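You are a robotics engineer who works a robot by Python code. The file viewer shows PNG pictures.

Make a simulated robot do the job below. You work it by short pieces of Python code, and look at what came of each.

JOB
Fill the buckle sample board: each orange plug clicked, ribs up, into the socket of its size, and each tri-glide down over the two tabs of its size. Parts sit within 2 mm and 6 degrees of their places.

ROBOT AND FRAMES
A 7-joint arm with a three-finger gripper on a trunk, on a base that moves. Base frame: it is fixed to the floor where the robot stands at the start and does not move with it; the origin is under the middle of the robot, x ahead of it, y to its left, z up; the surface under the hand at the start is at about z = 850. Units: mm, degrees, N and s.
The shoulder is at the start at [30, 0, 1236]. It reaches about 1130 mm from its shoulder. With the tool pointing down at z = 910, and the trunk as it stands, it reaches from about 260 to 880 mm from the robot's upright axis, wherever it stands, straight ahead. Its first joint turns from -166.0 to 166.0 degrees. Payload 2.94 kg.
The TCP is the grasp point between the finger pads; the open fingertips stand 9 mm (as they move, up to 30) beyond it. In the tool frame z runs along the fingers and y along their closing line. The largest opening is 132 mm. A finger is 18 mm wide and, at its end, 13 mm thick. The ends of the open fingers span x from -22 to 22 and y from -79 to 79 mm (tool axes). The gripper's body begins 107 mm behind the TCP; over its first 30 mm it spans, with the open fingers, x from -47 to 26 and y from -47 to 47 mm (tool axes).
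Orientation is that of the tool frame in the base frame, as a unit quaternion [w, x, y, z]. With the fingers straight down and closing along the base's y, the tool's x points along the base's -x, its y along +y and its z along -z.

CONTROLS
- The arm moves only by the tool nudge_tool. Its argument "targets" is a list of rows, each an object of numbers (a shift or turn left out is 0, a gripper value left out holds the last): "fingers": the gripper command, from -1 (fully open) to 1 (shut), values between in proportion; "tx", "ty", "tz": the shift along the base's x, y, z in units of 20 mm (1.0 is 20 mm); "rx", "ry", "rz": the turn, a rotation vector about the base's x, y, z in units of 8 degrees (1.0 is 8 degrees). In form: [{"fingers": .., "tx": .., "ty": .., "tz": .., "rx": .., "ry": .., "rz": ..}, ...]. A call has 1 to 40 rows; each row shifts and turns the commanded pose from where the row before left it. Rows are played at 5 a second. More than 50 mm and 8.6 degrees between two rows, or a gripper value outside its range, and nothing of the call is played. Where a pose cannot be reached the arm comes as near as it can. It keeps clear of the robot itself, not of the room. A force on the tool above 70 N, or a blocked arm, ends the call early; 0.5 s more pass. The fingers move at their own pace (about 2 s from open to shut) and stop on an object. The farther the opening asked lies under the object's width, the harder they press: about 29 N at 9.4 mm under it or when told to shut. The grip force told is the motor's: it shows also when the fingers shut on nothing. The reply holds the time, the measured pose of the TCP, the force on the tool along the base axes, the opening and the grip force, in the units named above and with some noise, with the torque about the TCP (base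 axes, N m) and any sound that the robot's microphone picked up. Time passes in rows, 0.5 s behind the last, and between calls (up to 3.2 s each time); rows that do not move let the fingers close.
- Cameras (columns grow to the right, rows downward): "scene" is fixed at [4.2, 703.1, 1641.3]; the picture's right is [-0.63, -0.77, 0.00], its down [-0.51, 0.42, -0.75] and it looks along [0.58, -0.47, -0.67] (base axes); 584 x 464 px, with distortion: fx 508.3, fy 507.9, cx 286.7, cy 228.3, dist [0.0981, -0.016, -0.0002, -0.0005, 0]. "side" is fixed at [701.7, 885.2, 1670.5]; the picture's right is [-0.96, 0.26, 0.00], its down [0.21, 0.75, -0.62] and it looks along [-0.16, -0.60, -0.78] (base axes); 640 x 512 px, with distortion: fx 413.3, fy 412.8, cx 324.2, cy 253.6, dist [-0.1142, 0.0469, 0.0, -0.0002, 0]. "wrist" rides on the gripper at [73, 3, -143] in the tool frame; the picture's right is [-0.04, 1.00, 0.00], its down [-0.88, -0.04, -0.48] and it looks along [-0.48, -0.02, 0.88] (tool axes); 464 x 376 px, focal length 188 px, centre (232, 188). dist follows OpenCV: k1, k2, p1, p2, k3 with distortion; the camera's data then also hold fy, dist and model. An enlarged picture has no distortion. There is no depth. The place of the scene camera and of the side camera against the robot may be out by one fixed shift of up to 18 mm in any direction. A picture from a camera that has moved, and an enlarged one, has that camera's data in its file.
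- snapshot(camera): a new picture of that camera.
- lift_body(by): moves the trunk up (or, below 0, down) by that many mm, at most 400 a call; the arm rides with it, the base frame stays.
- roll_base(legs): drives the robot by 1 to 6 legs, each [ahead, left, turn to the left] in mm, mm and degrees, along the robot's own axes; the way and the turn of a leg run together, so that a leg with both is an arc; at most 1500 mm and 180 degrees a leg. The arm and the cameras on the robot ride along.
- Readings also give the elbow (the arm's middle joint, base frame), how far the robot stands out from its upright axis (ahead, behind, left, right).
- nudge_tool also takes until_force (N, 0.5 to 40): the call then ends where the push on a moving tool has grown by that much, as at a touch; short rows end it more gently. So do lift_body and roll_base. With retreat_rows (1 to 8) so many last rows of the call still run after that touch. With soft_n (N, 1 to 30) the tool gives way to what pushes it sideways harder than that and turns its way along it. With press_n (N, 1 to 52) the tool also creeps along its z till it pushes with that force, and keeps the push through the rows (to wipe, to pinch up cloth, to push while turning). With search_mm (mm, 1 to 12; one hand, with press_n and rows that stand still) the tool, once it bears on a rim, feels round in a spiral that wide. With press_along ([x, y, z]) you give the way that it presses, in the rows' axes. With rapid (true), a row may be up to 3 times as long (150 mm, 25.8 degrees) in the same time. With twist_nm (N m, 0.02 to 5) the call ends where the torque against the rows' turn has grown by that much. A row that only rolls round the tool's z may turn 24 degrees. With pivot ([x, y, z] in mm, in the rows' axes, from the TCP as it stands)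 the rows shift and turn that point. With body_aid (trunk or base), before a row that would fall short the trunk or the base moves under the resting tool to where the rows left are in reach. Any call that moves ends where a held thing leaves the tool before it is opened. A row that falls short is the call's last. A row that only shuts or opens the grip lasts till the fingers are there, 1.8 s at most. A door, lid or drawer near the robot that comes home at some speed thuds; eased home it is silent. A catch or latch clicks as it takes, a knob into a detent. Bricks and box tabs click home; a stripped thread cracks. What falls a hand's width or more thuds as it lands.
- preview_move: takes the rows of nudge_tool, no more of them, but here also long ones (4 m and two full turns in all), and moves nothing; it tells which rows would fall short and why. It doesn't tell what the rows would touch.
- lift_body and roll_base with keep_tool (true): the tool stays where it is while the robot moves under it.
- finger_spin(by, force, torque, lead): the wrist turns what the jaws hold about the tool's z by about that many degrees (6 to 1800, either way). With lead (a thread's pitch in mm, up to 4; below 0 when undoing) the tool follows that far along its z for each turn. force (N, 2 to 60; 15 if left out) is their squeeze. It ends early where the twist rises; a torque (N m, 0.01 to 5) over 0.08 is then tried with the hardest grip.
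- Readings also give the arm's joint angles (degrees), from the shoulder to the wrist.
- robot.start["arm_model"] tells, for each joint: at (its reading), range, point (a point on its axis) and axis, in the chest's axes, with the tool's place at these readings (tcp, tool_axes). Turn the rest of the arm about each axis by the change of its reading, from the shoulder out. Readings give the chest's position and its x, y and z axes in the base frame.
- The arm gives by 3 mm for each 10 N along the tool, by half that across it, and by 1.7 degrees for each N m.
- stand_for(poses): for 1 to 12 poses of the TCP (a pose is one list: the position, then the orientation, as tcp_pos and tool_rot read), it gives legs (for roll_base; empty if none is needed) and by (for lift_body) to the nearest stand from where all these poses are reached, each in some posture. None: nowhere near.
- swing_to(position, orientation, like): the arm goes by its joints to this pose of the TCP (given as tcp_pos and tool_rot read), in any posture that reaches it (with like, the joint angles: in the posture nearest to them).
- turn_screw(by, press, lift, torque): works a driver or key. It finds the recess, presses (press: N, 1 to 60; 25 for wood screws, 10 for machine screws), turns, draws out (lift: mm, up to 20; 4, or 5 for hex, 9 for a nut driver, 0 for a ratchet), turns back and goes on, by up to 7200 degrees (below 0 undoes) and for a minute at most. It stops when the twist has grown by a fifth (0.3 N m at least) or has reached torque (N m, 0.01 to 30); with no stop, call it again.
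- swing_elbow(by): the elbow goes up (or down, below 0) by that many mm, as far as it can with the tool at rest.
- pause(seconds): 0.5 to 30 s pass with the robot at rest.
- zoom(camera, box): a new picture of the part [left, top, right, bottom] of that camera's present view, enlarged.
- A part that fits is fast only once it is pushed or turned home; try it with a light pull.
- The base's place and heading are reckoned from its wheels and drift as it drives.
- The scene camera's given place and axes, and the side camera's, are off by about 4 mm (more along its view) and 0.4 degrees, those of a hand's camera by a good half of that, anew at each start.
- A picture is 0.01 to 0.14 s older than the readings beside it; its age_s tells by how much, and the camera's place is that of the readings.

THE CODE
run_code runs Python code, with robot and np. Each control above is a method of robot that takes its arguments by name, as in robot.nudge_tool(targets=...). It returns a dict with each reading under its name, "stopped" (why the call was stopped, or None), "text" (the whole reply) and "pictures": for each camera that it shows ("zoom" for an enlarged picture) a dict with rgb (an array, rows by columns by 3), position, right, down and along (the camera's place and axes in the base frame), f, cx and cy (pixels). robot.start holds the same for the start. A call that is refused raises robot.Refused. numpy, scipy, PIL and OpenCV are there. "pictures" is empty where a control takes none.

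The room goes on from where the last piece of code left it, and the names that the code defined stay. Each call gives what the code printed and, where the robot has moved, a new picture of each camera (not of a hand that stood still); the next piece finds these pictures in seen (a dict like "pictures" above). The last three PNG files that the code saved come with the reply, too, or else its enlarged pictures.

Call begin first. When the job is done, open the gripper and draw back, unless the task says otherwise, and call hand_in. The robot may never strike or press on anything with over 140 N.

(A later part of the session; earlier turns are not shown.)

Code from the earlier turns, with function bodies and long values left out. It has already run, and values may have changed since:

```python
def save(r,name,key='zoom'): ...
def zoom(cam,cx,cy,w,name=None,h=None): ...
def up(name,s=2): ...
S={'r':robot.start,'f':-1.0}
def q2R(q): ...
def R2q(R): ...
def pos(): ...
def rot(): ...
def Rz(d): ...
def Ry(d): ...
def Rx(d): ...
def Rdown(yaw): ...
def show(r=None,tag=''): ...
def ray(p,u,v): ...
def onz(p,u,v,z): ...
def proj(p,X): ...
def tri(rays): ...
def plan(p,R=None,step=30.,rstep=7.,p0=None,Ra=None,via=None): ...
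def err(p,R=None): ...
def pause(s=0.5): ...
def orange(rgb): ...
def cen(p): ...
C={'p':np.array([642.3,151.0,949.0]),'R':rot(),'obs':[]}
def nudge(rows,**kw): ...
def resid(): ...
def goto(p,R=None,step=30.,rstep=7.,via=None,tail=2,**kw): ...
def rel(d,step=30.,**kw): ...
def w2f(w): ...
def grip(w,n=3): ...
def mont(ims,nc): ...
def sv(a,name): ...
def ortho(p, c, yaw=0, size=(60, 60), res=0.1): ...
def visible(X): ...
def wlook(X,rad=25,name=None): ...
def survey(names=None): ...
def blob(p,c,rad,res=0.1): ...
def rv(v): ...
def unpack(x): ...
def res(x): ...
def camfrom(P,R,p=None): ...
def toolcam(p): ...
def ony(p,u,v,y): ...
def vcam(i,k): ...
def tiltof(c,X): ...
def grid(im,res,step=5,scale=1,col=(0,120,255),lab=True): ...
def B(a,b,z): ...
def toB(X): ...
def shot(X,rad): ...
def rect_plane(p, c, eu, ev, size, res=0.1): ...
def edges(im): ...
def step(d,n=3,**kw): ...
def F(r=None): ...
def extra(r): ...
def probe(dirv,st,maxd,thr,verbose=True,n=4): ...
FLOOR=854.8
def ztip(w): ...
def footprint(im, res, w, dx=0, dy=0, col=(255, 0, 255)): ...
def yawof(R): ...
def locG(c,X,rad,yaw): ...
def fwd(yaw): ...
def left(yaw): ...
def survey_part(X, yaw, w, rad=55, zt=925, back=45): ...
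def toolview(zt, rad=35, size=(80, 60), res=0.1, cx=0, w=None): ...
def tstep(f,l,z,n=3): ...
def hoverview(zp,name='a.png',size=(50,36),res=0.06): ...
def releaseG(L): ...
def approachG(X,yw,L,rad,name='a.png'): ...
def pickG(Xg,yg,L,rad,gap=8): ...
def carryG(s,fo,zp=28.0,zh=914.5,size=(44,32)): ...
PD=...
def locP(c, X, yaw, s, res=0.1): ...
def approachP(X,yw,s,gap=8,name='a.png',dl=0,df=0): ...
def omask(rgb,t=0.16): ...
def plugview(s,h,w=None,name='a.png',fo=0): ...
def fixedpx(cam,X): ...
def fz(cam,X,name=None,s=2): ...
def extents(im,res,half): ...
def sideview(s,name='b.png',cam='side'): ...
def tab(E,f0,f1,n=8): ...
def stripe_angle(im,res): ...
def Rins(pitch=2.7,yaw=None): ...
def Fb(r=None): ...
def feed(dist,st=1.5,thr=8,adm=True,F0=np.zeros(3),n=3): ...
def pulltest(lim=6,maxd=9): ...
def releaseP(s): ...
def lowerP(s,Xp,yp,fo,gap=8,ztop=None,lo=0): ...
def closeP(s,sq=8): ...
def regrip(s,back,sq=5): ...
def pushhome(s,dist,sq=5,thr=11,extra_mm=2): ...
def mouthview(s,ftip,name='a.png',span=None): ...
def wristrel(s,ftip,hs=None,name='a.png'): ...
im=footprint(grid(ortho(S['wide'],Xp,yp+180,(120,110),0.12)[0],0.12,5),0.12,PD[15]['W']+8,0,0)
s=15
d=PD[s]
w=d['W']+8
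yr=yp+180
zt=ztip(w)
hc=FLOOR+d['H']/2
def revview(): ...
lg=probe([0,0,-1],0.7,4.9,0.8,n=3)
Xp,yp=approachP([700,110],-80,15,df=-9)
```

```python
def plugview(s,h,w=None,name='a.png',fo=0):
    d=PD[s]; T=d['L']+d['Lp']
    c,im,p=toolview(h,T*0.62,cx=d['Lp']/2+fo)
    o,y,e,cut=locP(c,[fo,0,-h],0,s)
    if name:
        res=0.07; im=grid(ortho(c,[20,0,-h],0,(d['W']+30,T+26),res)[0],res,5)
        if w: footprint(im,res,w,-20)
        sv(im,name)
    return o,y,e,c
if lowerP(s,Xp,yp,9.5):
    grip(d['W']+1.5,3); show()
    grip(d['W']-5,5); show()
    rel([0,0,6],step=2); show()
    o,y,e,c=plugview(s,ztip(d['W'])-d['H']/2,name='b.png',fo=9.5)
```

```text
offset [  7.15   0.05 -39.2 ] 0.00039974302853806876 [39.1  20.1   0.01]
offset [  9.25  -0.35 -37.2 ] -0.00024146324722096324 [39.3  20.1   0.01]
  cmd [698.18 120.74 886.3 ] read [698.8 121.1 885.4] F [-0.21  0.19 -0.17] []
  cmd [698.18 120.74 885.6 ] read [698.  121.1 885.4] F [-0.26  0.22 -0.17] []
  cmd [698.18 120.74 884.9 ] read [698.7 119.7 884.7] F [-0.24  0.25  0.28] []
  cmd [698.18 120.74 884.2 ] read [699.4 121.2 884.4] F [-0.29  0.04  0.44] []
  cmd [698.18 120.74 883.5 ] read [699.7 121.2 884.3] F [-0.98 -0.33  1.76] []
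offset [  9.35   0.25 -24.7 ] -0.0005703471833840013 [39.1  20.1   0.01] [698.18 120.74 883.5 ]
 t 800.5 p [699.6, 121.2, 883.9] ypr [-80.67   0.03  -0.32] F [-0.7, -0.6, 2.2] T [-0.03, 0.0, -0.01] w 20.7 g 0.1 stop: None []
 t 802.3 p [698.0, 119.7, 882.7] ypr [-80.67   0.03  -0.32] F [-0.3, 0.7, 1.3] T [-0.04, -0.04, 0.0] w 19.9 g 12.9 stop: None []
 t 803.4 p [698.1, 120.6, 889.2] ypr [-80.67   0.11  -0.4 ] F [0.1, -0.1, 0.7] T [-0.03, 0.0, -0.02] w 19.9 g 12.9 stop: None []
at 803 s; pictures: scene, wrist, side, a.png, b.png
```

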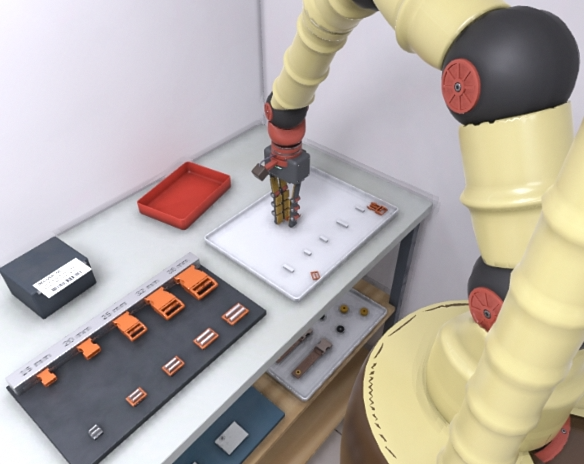

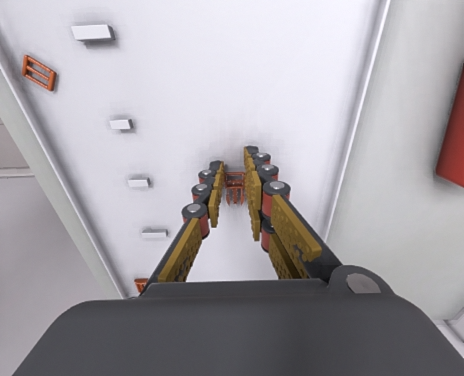

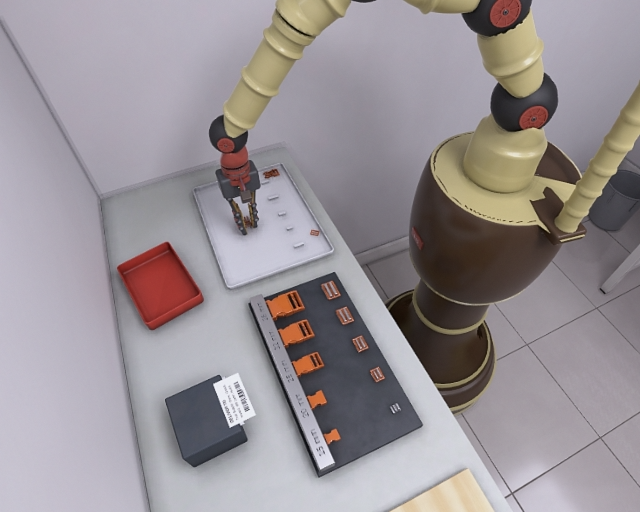

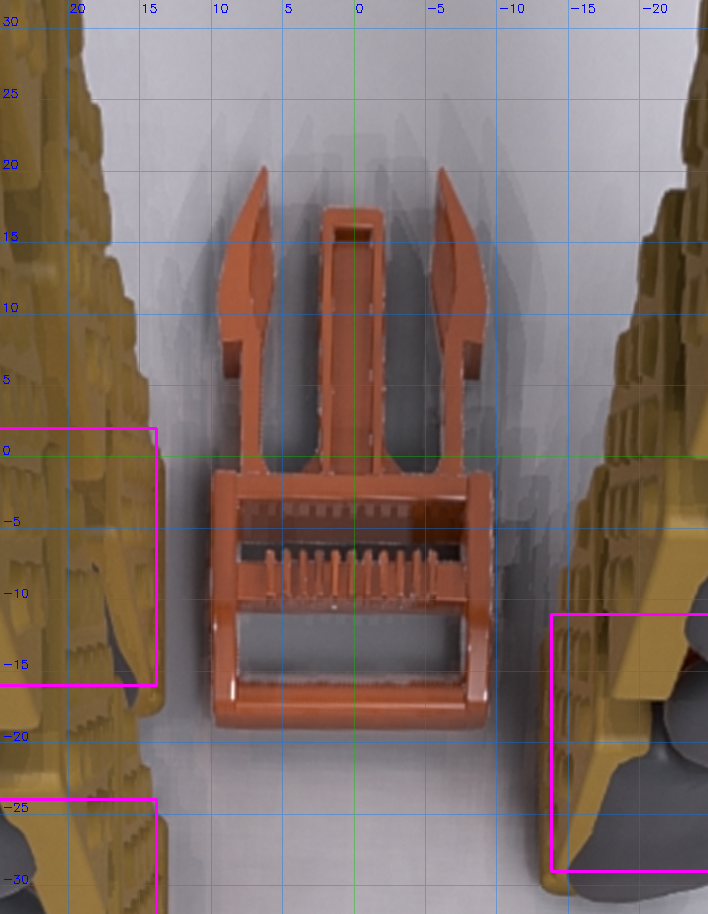

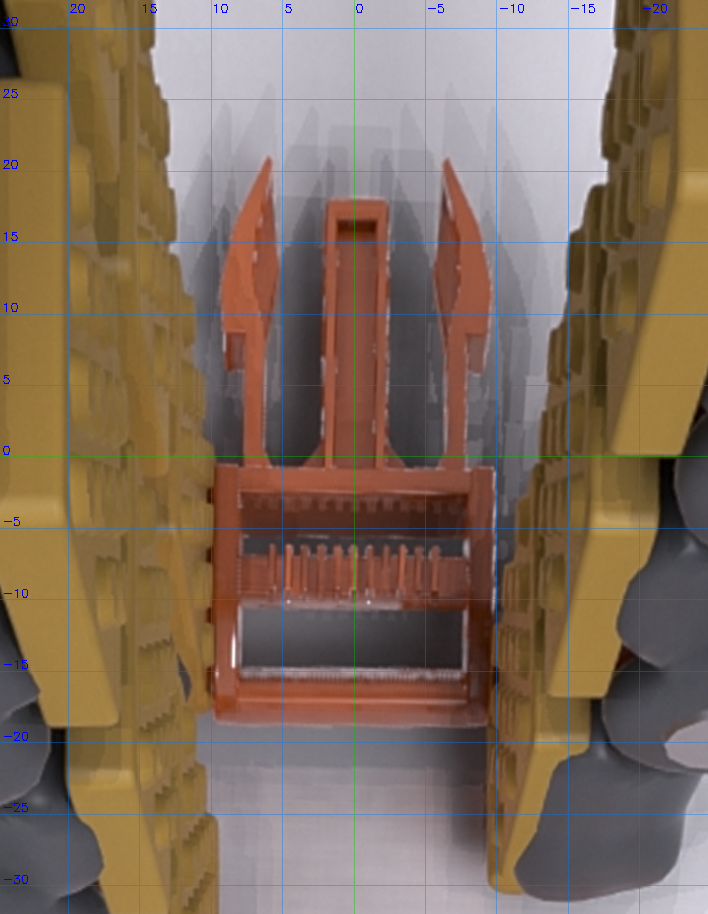

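```python
S['dz']=-1.2
rel([0,0,60]); ftip=40.9
goto([660,400,970],Rdown(0))
goto(B(40.2-ftip-7,160.3,960),Rins())
goto(B(40.2-ftip-7,160.3,909.8),Rins(),step=10)
tstep(3,0,0); show(); print(resid())
Ew,c=wristrel(s,ftip); tab(Ew,12,-15,10)
E=sideview(s); tab(E,14,-20,18)
fz('scene',B(40,160,884),'c.png')
```

```text
t 813.8 p [571.9, 686.7, 907.7] ypr [ 8.73 -2.85 -0.33] F [0.3, 0.4, -0.3] T [0.01, 0.01, 0.05] w 19.9 g 12.9 stop: None []
(array([ 1.62, -0.91, -2.1 ]), array([-0.3 , -0.2 , -0.59]))
   f 12.0  centre -0.33  width 19.80
   f 9.0  centre -0.23  width 19.70
   f 6.0  centre -0.08  width 19.90
   f 3.0  centre 0.05  width 19.45
   f 0.0  centre 0.10  width 18.55
   f -3.0  centre -0.07  width 15.60
   f -6.0  centre 0.00  width 17.65
   f -9.0  centre 1.42  width 21.70
   f -12.0  centre 0.00  width 18.75
   f -15.0  centre 1.38  width 20.30
parallax per mm up: fwd -0.14 left -0.22
   f 14.0  centre 0.66  width 21.78
   f 12.0  centre 0.72  width 21.66
   f 10.0  centre 0.75  width 21.60
   f 8.0  centre 0.72  width 21.66
   f 6.0  centre 0.42  width 20.70
   f 4.0  centre nan  width nan
   f 2.0  centre 1.20  width 13.98
   f -0.0  centre 1.05  width 16.32
   f -2.0  centre 1.11  width 18.00
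   f -4.0  centre 1.08  width 19.26
   f -6.0  centre 1.08  width 20.22
   f -8.0  centre 0.96  width 20.46
   f -10.0  centre 1.02  width 20.22
   f -12.0  centre 1.17  width 17.16
   f -14.0  centre 1.14  width 17.10
   f -16.0  centre 1.17  width 17.04
   f -18.0  centre 2.49  width 19.68
   f -20.0  centre 2.10  width 19.02
at 814 s; pictures: scene, wrist, side, a.png, b.png, c.png
```

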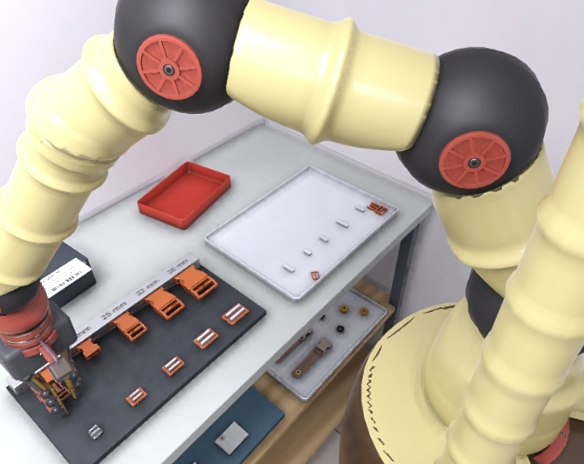

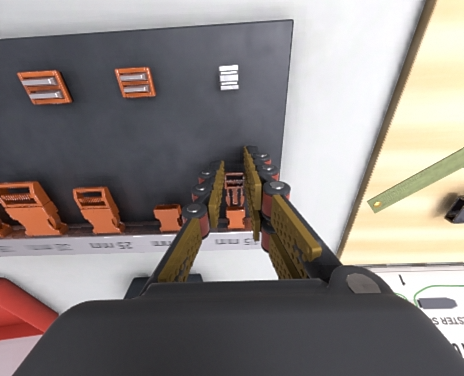

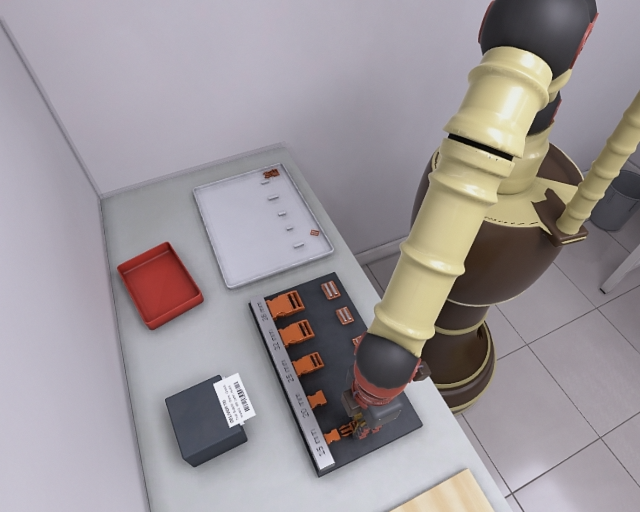

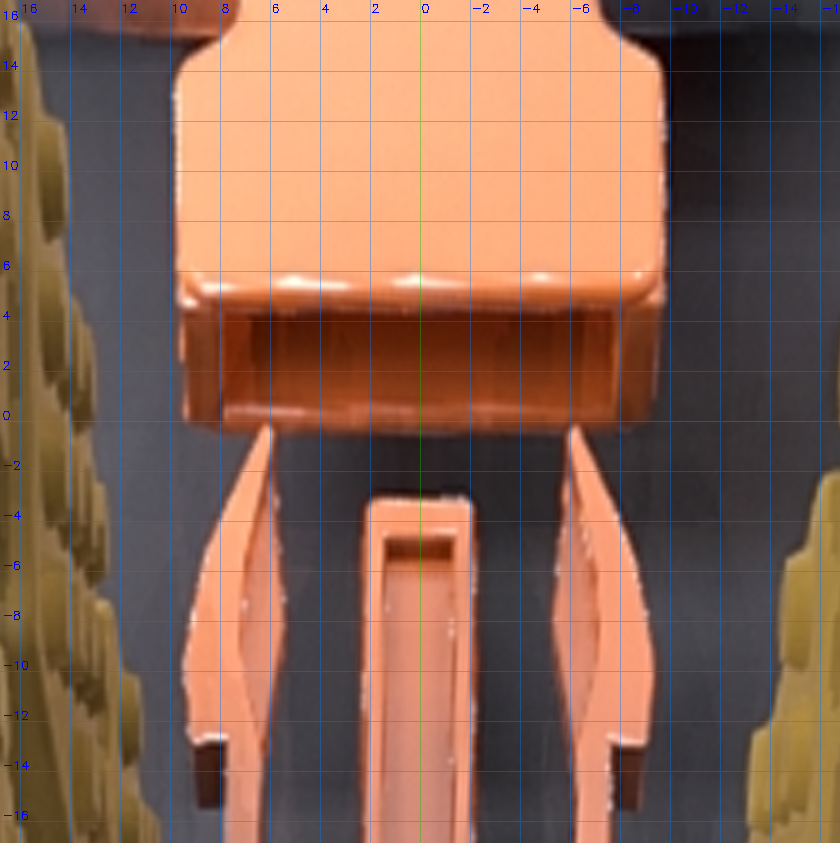

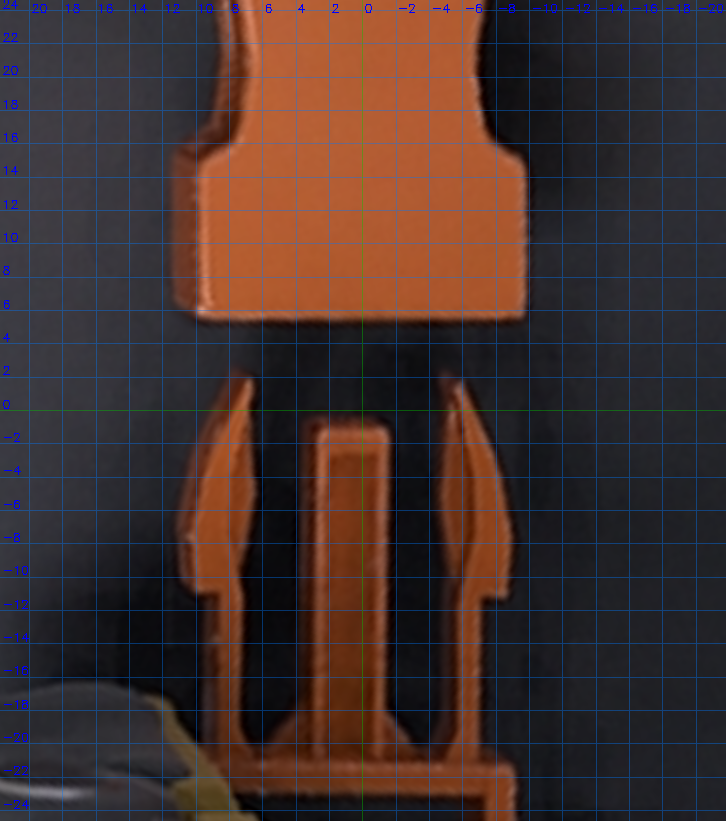

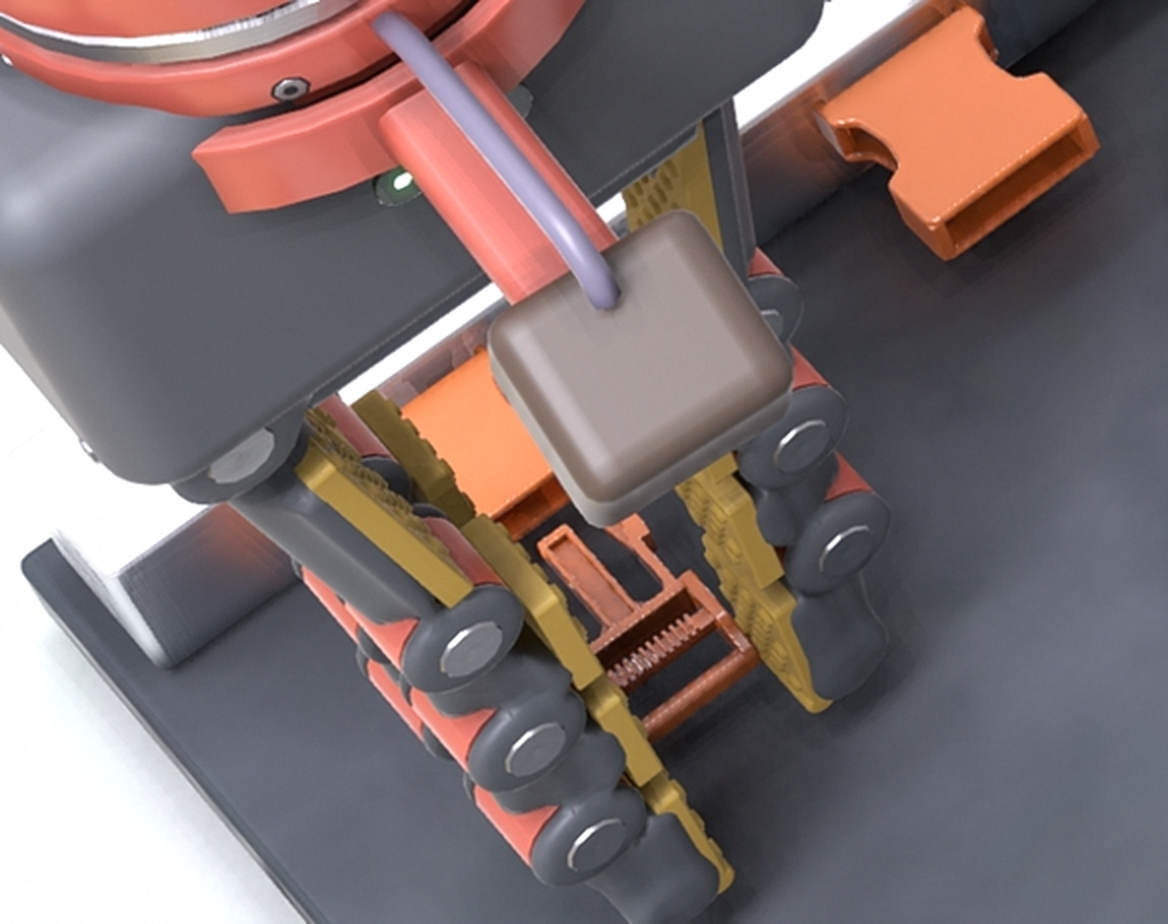

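```python
tstep(1.5,0,0.9); show()
Ew,c=wristrel(s,ftip); tab(Ew,12,-15,10)
E=sideview(s); tab(E,14,-16,16); up('b.png',2)
```

```text
t 814.7 p [574.5, 688.9, 908.0] ypr [ 8.73 -2.85 -0.33] F [0.6, 0.1, 1.0] T [-0.01, 0.01, -0.01] w 19.9 g 13.6 stop: None []
   f 12.0  centre -1.10  width 19.95
   f 9.0  centre -0.98  width 20.00
   f 6.0  centre -0.97  width 19.80
   f 3.0  centre -1.08  width 19.40
   f 0.0  centre -0.88  width 18.90
   f -3.0  centre -0.05  width 15.65
   f -6.0  centre -0.05  width 17.75
   f -9.0  centre 1.42  width 21.70
   f -12.0  centre 0.00  width 18.75
   f -15.0  centre 1.30  width 20.25
parallax per mm up: fwd -0.14 left -0.22
   f 14.0  centre 0.66  width 21.78
   f 12.0  centre 0.72  width 21.66
   f 10.0  centre 0.72  width 21.54
   f 8.0  centre 0.72  width 21.66
   f 6.0  centre 0.42  width 20.82
   f 4.0  centre nan  width nan
   f 2.0  centre 1.74  width 15.66
   f -0.0  centre 1.83  width 17.40
   f -2.0  centre 1.83  width 18.96
   f -4.0  centre 1.80  width 19.86
   f -6.0  centre 1.80  width 20.58
   f -8.0  centre 1.80  width 20.46
   f -10.0  centre 1.47  width 19.08
   f -12.0  centre 1.86  width 17.10
   f -14.0  centre 1.89  width 17.04
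   f -16.0  centre 3.33  width 19.80
at 815 s; pictures: scene, wrist, side, a.png, b.png
```

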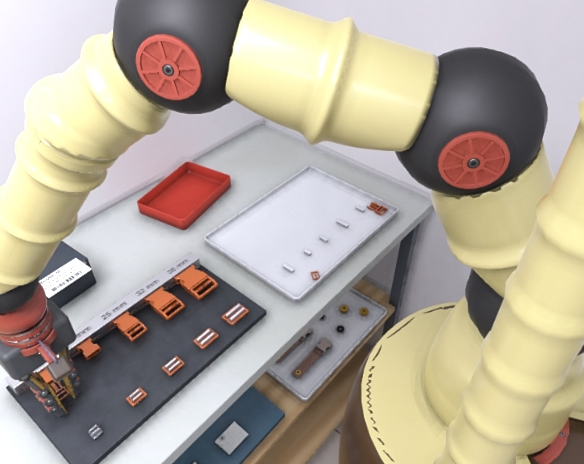

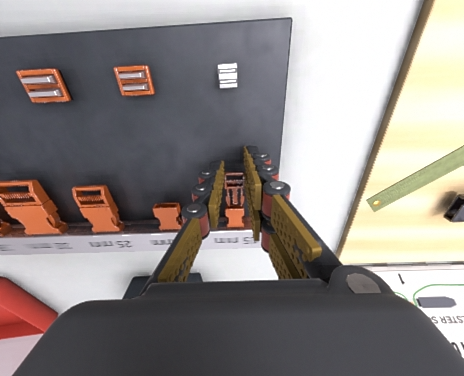

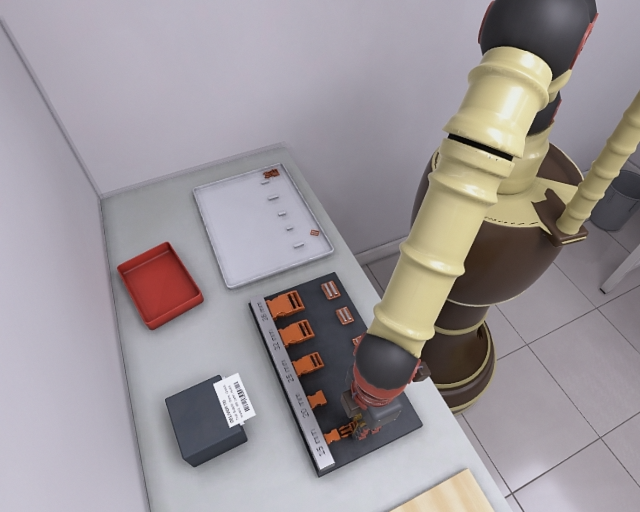

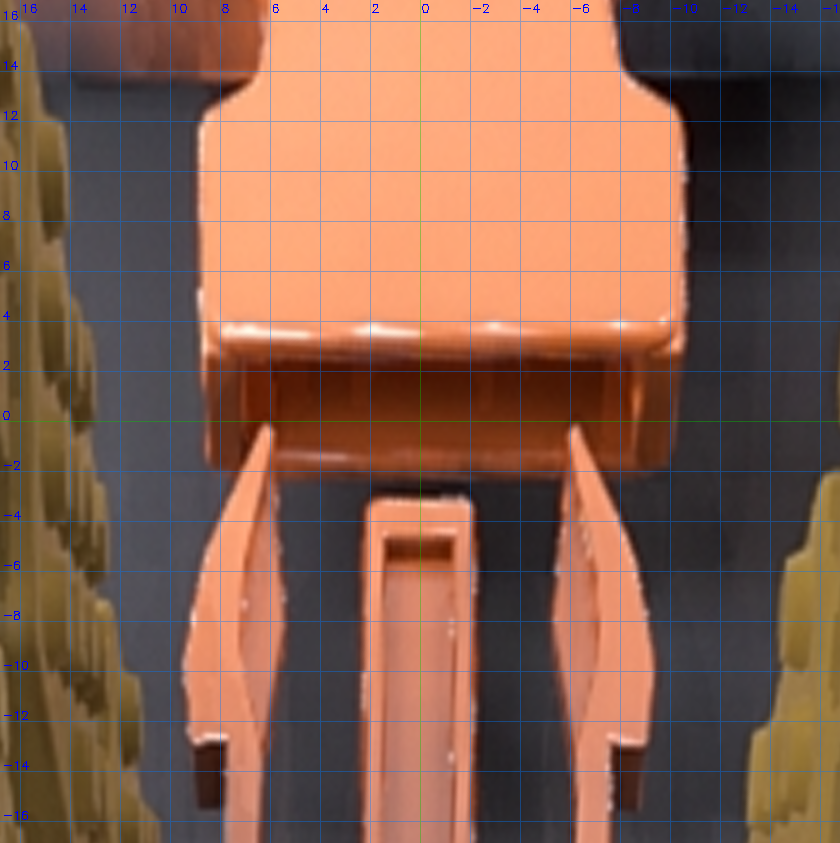

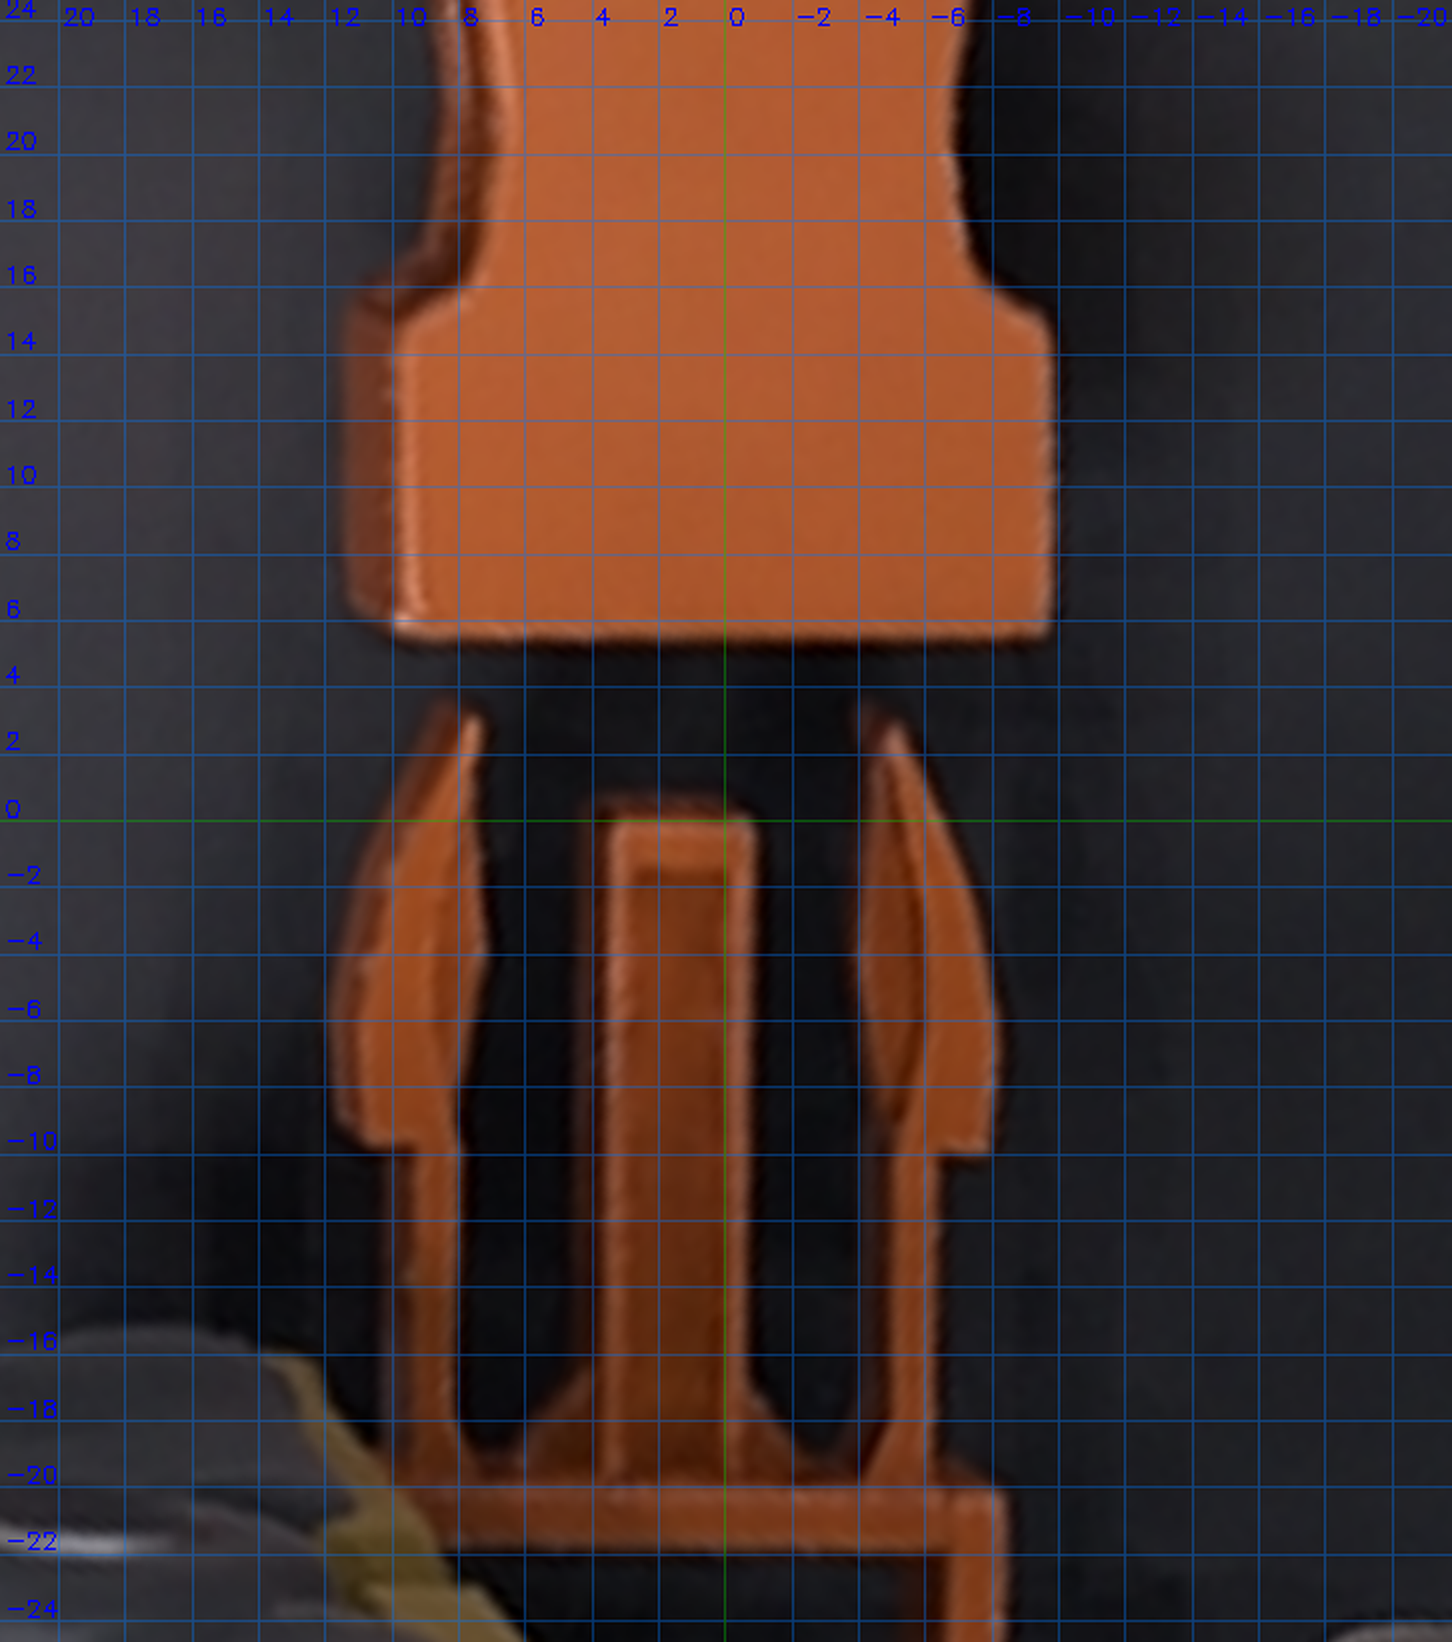

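```python
tstep(0,-0.6,0)
ok=feed(7,1.0,2.0)
if ok: ok=feed(11,1.0,7)
c=mouthview(s,27,span=40); E=sideview(s)
```

```text
cmd [ -2.2  159.72 910.7 ] read [  0.38 160.31 908.7 ] F [-0.03  0.02 -0.23] T [-0.02 -0.02  0.  ] w 19.9 []
  cmd [ -1.2  159.72 910.7 ] read [  0.81 160.45 908.7 ] F [ 0.15 -0.02 -0.42] T [ 0.01  0.03 -0.03] w 19.9 []
  cmd [ -0.2  159.72 910.7 ] read [  0.63 159.97 908.9 ] F [-0.49 -0.02  0.2 ] T [-0.01  0.01 -0.01] w 19.9 []
  cmd [  0.8  159.72 910.7 ] read [  0.86 160.14 909.  ] F [-0.91  0.39 -0.07] T [ 0.01 -0.   -0.03] w 19.9 []
  cmd [  1.8  159.72 910.7 ] read [  2.04 159.24 909.6 ] F [-3.32 -0.32 -0.03] T [0.01 0.09 0.01] w 19.9 []
parallax per mm up: fwd -0.14 left -0.22
at 820 s; pictures: scene, wrist, side, a.png, b.png
```

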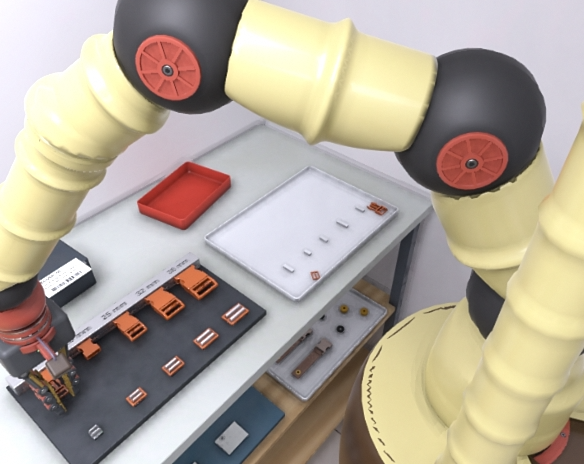

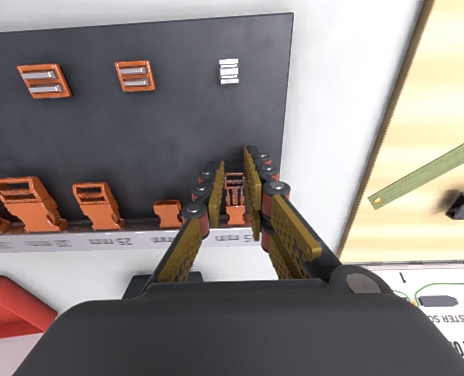

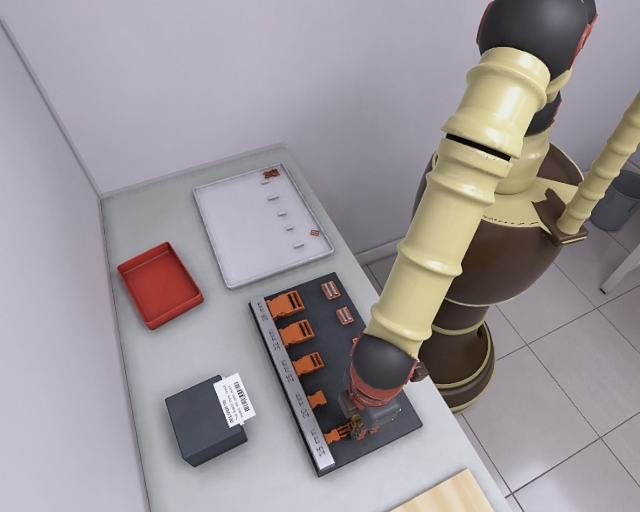

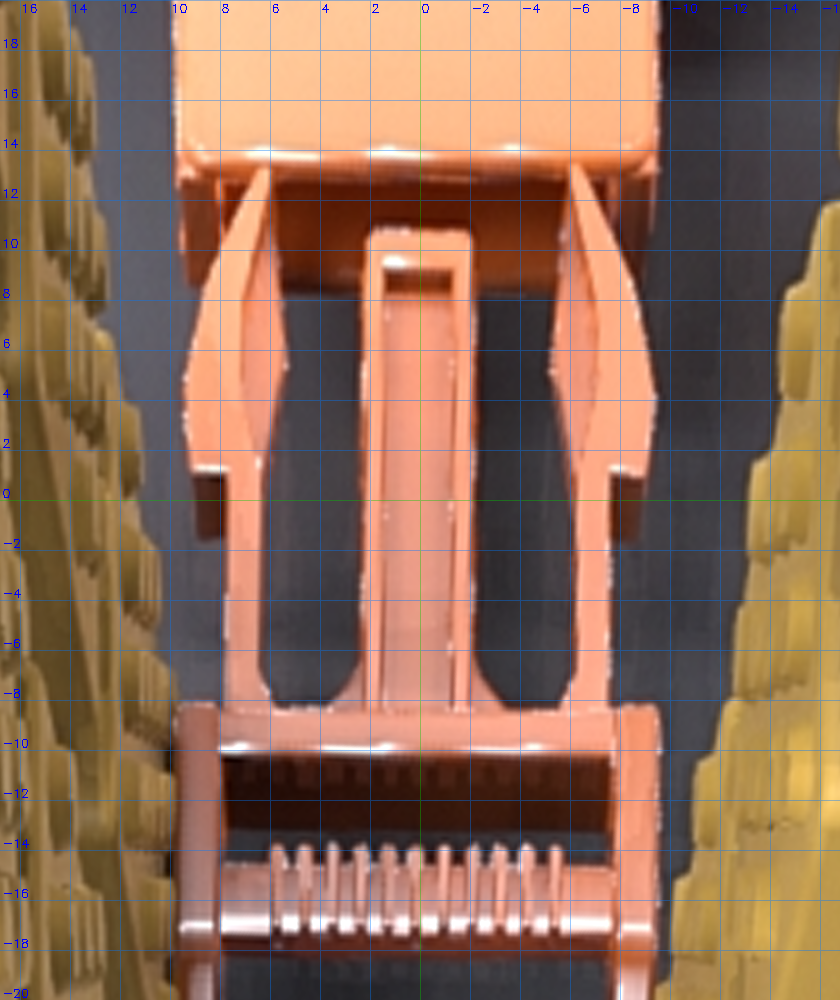

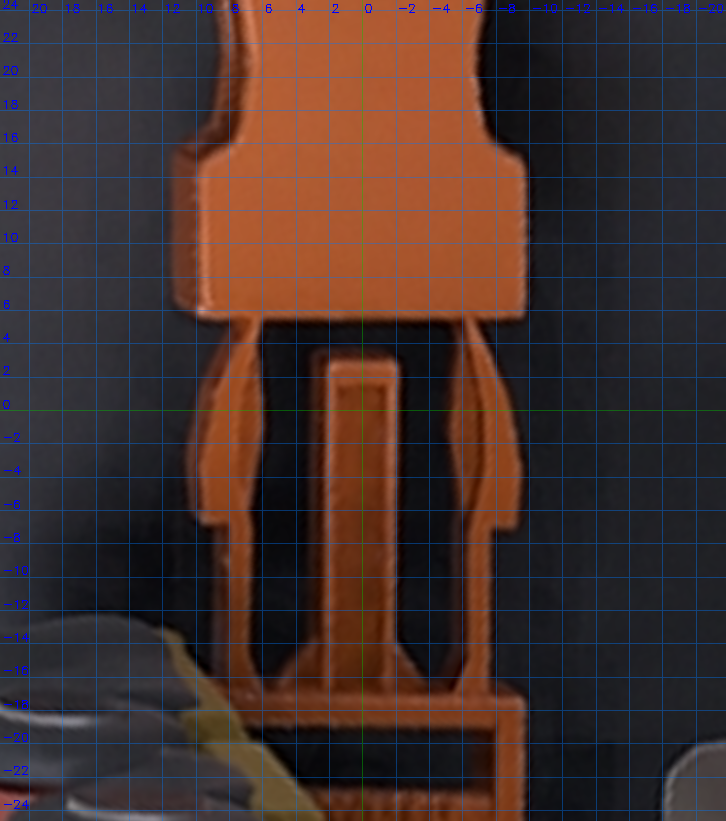

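```python
tstep(-3.5,0,0); print(Fb()); tstep(0,0,-1.2)
c=mouthview(s,ftip,'c.png')
ok=feed(6,1.0,2.0)
if ok: ok=feed(10,1.0,7)
c=mouthview(s,27,span=40); E=sideview(s)
```

```text
[-0.4  -0.03 -0.06]
  cmd [ -0.7  159.71 909.5 ] read [  0.85 160.04 907.7 ] F [-0.05 -0.33  0.  ] T [-0.   -0.02  0.  ] w 19.9 []
  cmd [  0.3  159.71 909.5 ] read [  0.96 160.73 908.6 ] F [-0.05 -0.   -0.65] T [-0.    0.05 -0.02] w 19.9 []
  cmd [  1.3  159.71 909.5 ] read [  3.31 160.26 908.  ] F [-0.05  0.16 -0.46] T [ 0.    0.02 -0.05] w 19.9 []
  cmd [  2.3  159.71 909.5 ] read [  3.75 160.49 907.9 ] F [-0.29 -0.09 -0.28] T [ 0.02 -0.   -0.01] w 19.9 []
  cmd [  3.3  159.71 909.5 ] read [  4.47 159.26 908.9 ] F [-0.12  0.45 -0.17] T [-0.04  0.03  0.02] w 19.9 []
  cmd [  4.3  159.71 909.5 ] read [  5.85 159.65 907.3 ] F [-0.46 -0.45 -0.03] T [-0.04  0.02 -0.01] w 19.9 []
  cmd [  5.3  159.71 909.5 ] read [  6.36 159.67 907.3 ] F [-0.34 -0.3   0.08] T [-0.02 -0.01  0.01] w 19.9 []
  cmd [  6.3  159.71 909.5 ] read [  8.19 161.   907.6 ] F [-0.69 -0.91 -0.15] T [-0.    0.04 -0.08] w 19.9 []
  cmd [  7.3  159.63 909.5 ] read [  8.5  161.05 907.6 ] F [-0.71 -1.14  0.12] T [-0.02  0.03 -0.04] w 19.9 []
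  cmd [  8.3  159.54 909.5 ] read [  9.2  159.73 907.9 ] F [-2.12  0.12 -0.85] T [-0.02  0.05 -0.01] w 19.9 []
  cmd [  9.3  159.54 909.37] read [ 10.66 160.   907.8 ] F [-2.56 -0.43  0.14] T [ 0.01  0.05 -0.01] w 19.9 []
  cmd [ 10.3  159.54 909.37] read [ 11.58 160.06 907.9 ] F [-0.59 -0.82 -0.37] T [-0.02  0.03 -0.02] w 19.9 []
  cmd [ 11.3  159.48 909.37] read [ 11.99 160.1  907.9 ] F [-0.77 -0.9   0.19] T [ 0.    0.02 -0.03] w 19.9 []
  cmd [ 12.3  159.4  909.37] read [ 13.19 160.01 906.1 ] F [-1.25 -0.76 -0.27] T [-0.02  0.06 -0.03] w 19.9 []
  cmd [ 13.3  159.4  909.37] read [ 14.02 158.86 908.1 ] F [-0.81 -0.89 -0.24] T [-0.05  0.02 -0.01] w 19.9 []
  cmd [ 14.3  159.33 909.37] read [ 14.43 158.9  908.1 ] F [-0.91 -0.77  0.26] T [-0.04  0.01 -0.01] w 19.9 []
parallax per mm up: fwd -0.14 left -0.22
at 836 s; pictures: scene, wrist, side, c.png, a.png, b.png
```

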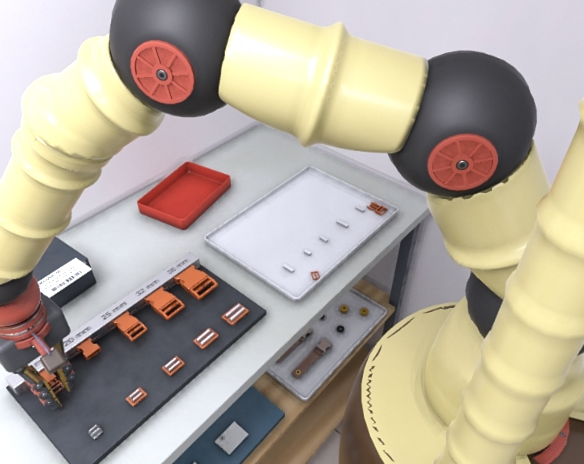

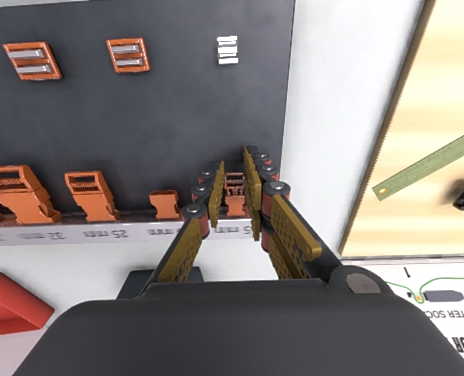

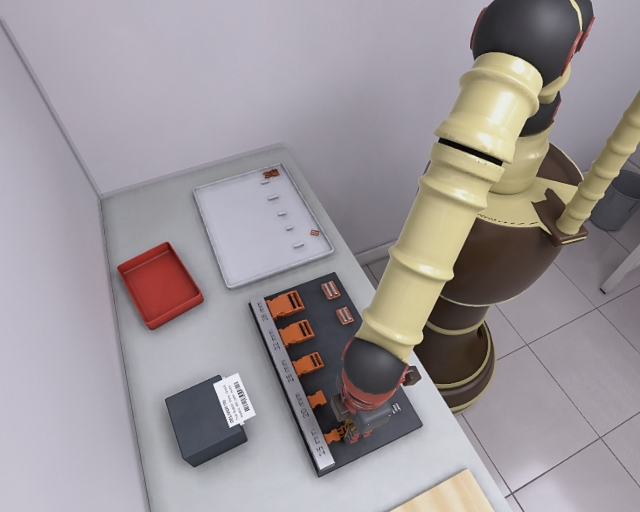

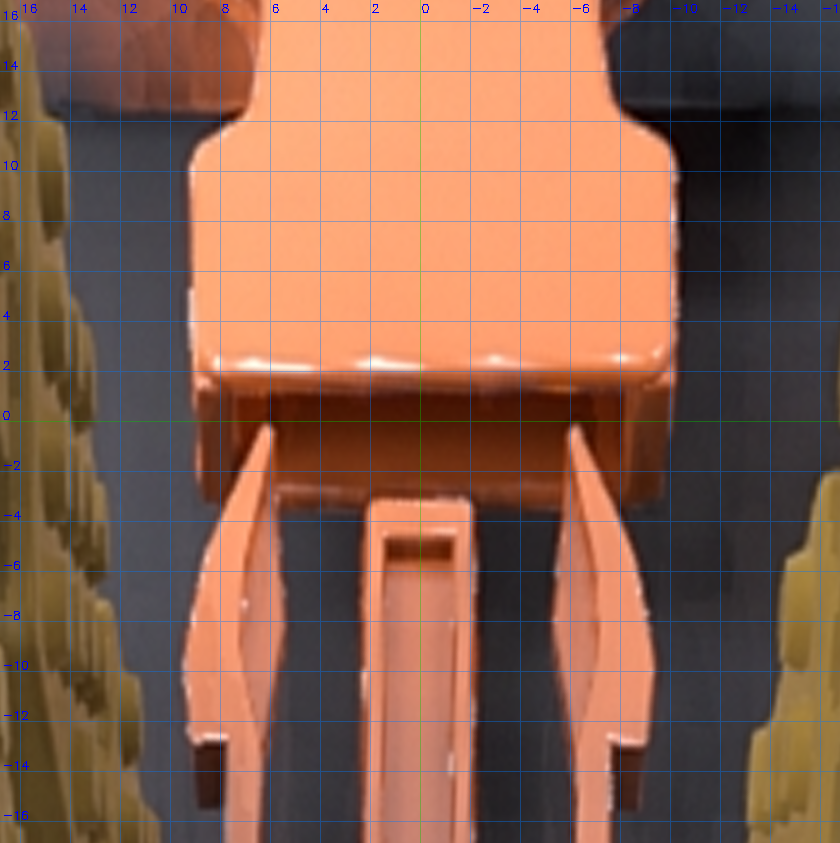

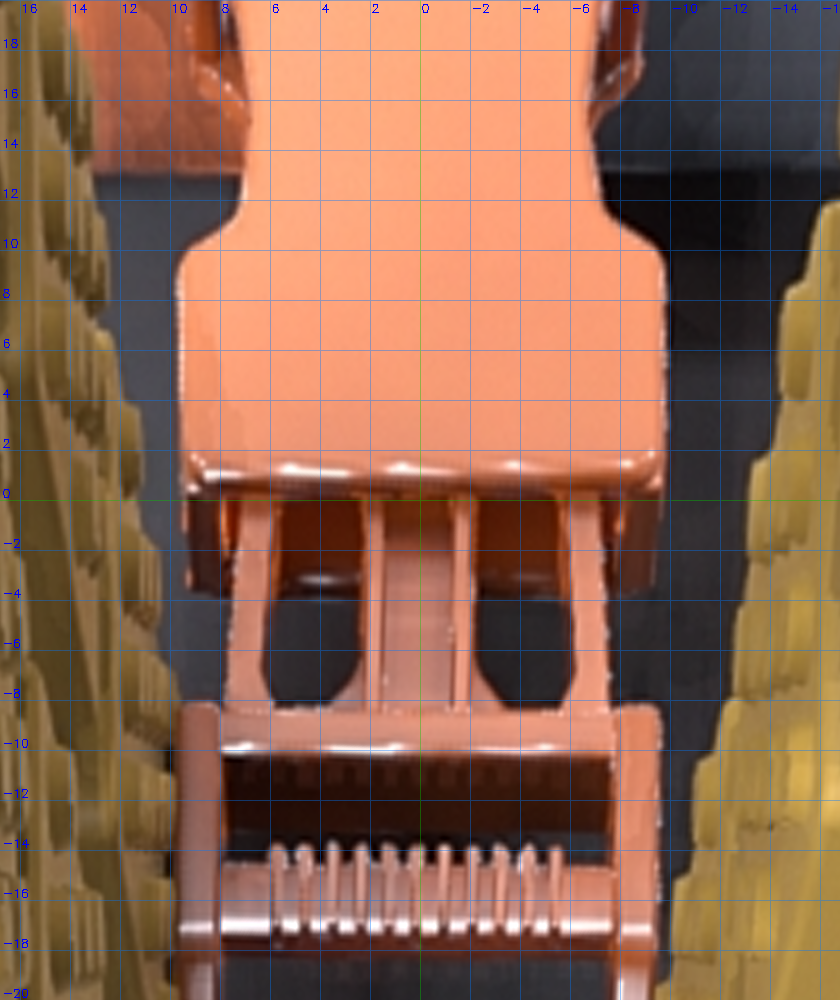

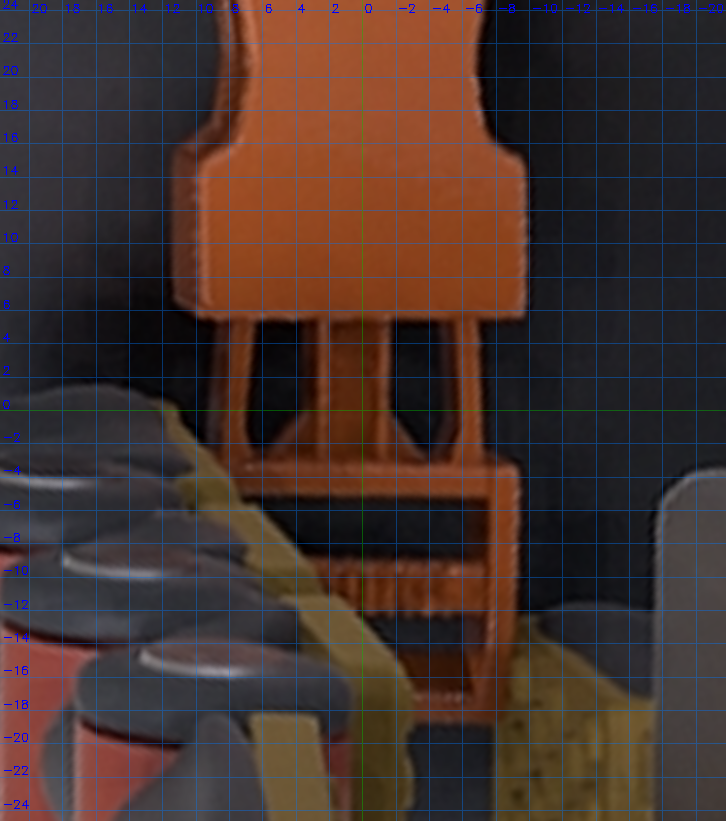

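```python
feed(3,1.0,4)
grip(d['W']+7,4); show()
tstep(-2.5,0,0,n=0); tstep(-2.5,0,0)
c=mouthview(s,24,span=40)
```

```text
cmd [ 15.3  159.33 909.37] read [ 16.23 158.11 908.  ] F [-1.49  0.39 -0.2 ] T [ 0.01 -0.02  0.05] w 19.9 []
  cmd [ 16.3  159.33 909.37] read [ 16.35 160.11 909.1 ] F [-1.66 -1.11 -1.53] T [-0.02  0.08 -0.04] w 19.9 []
  cmd [ 17.3  159.24 909.14] read [ 17.3  159.76 908.1 ] F [-0.9  -1.47 -0.35] T [-0.05  0.05 -0.06] w 19.9 []
 t 840.7 p [593.1, 691.1, 908.6] ypr [ 9.31 -2.6  -0.56] F [-0.9, 0.1, 0.3] T [0.0, -0.01, -0.02] w 26.6 g 0.1 stop: None []
at 842 s; pictures: scene, wrist, side, a.png
```

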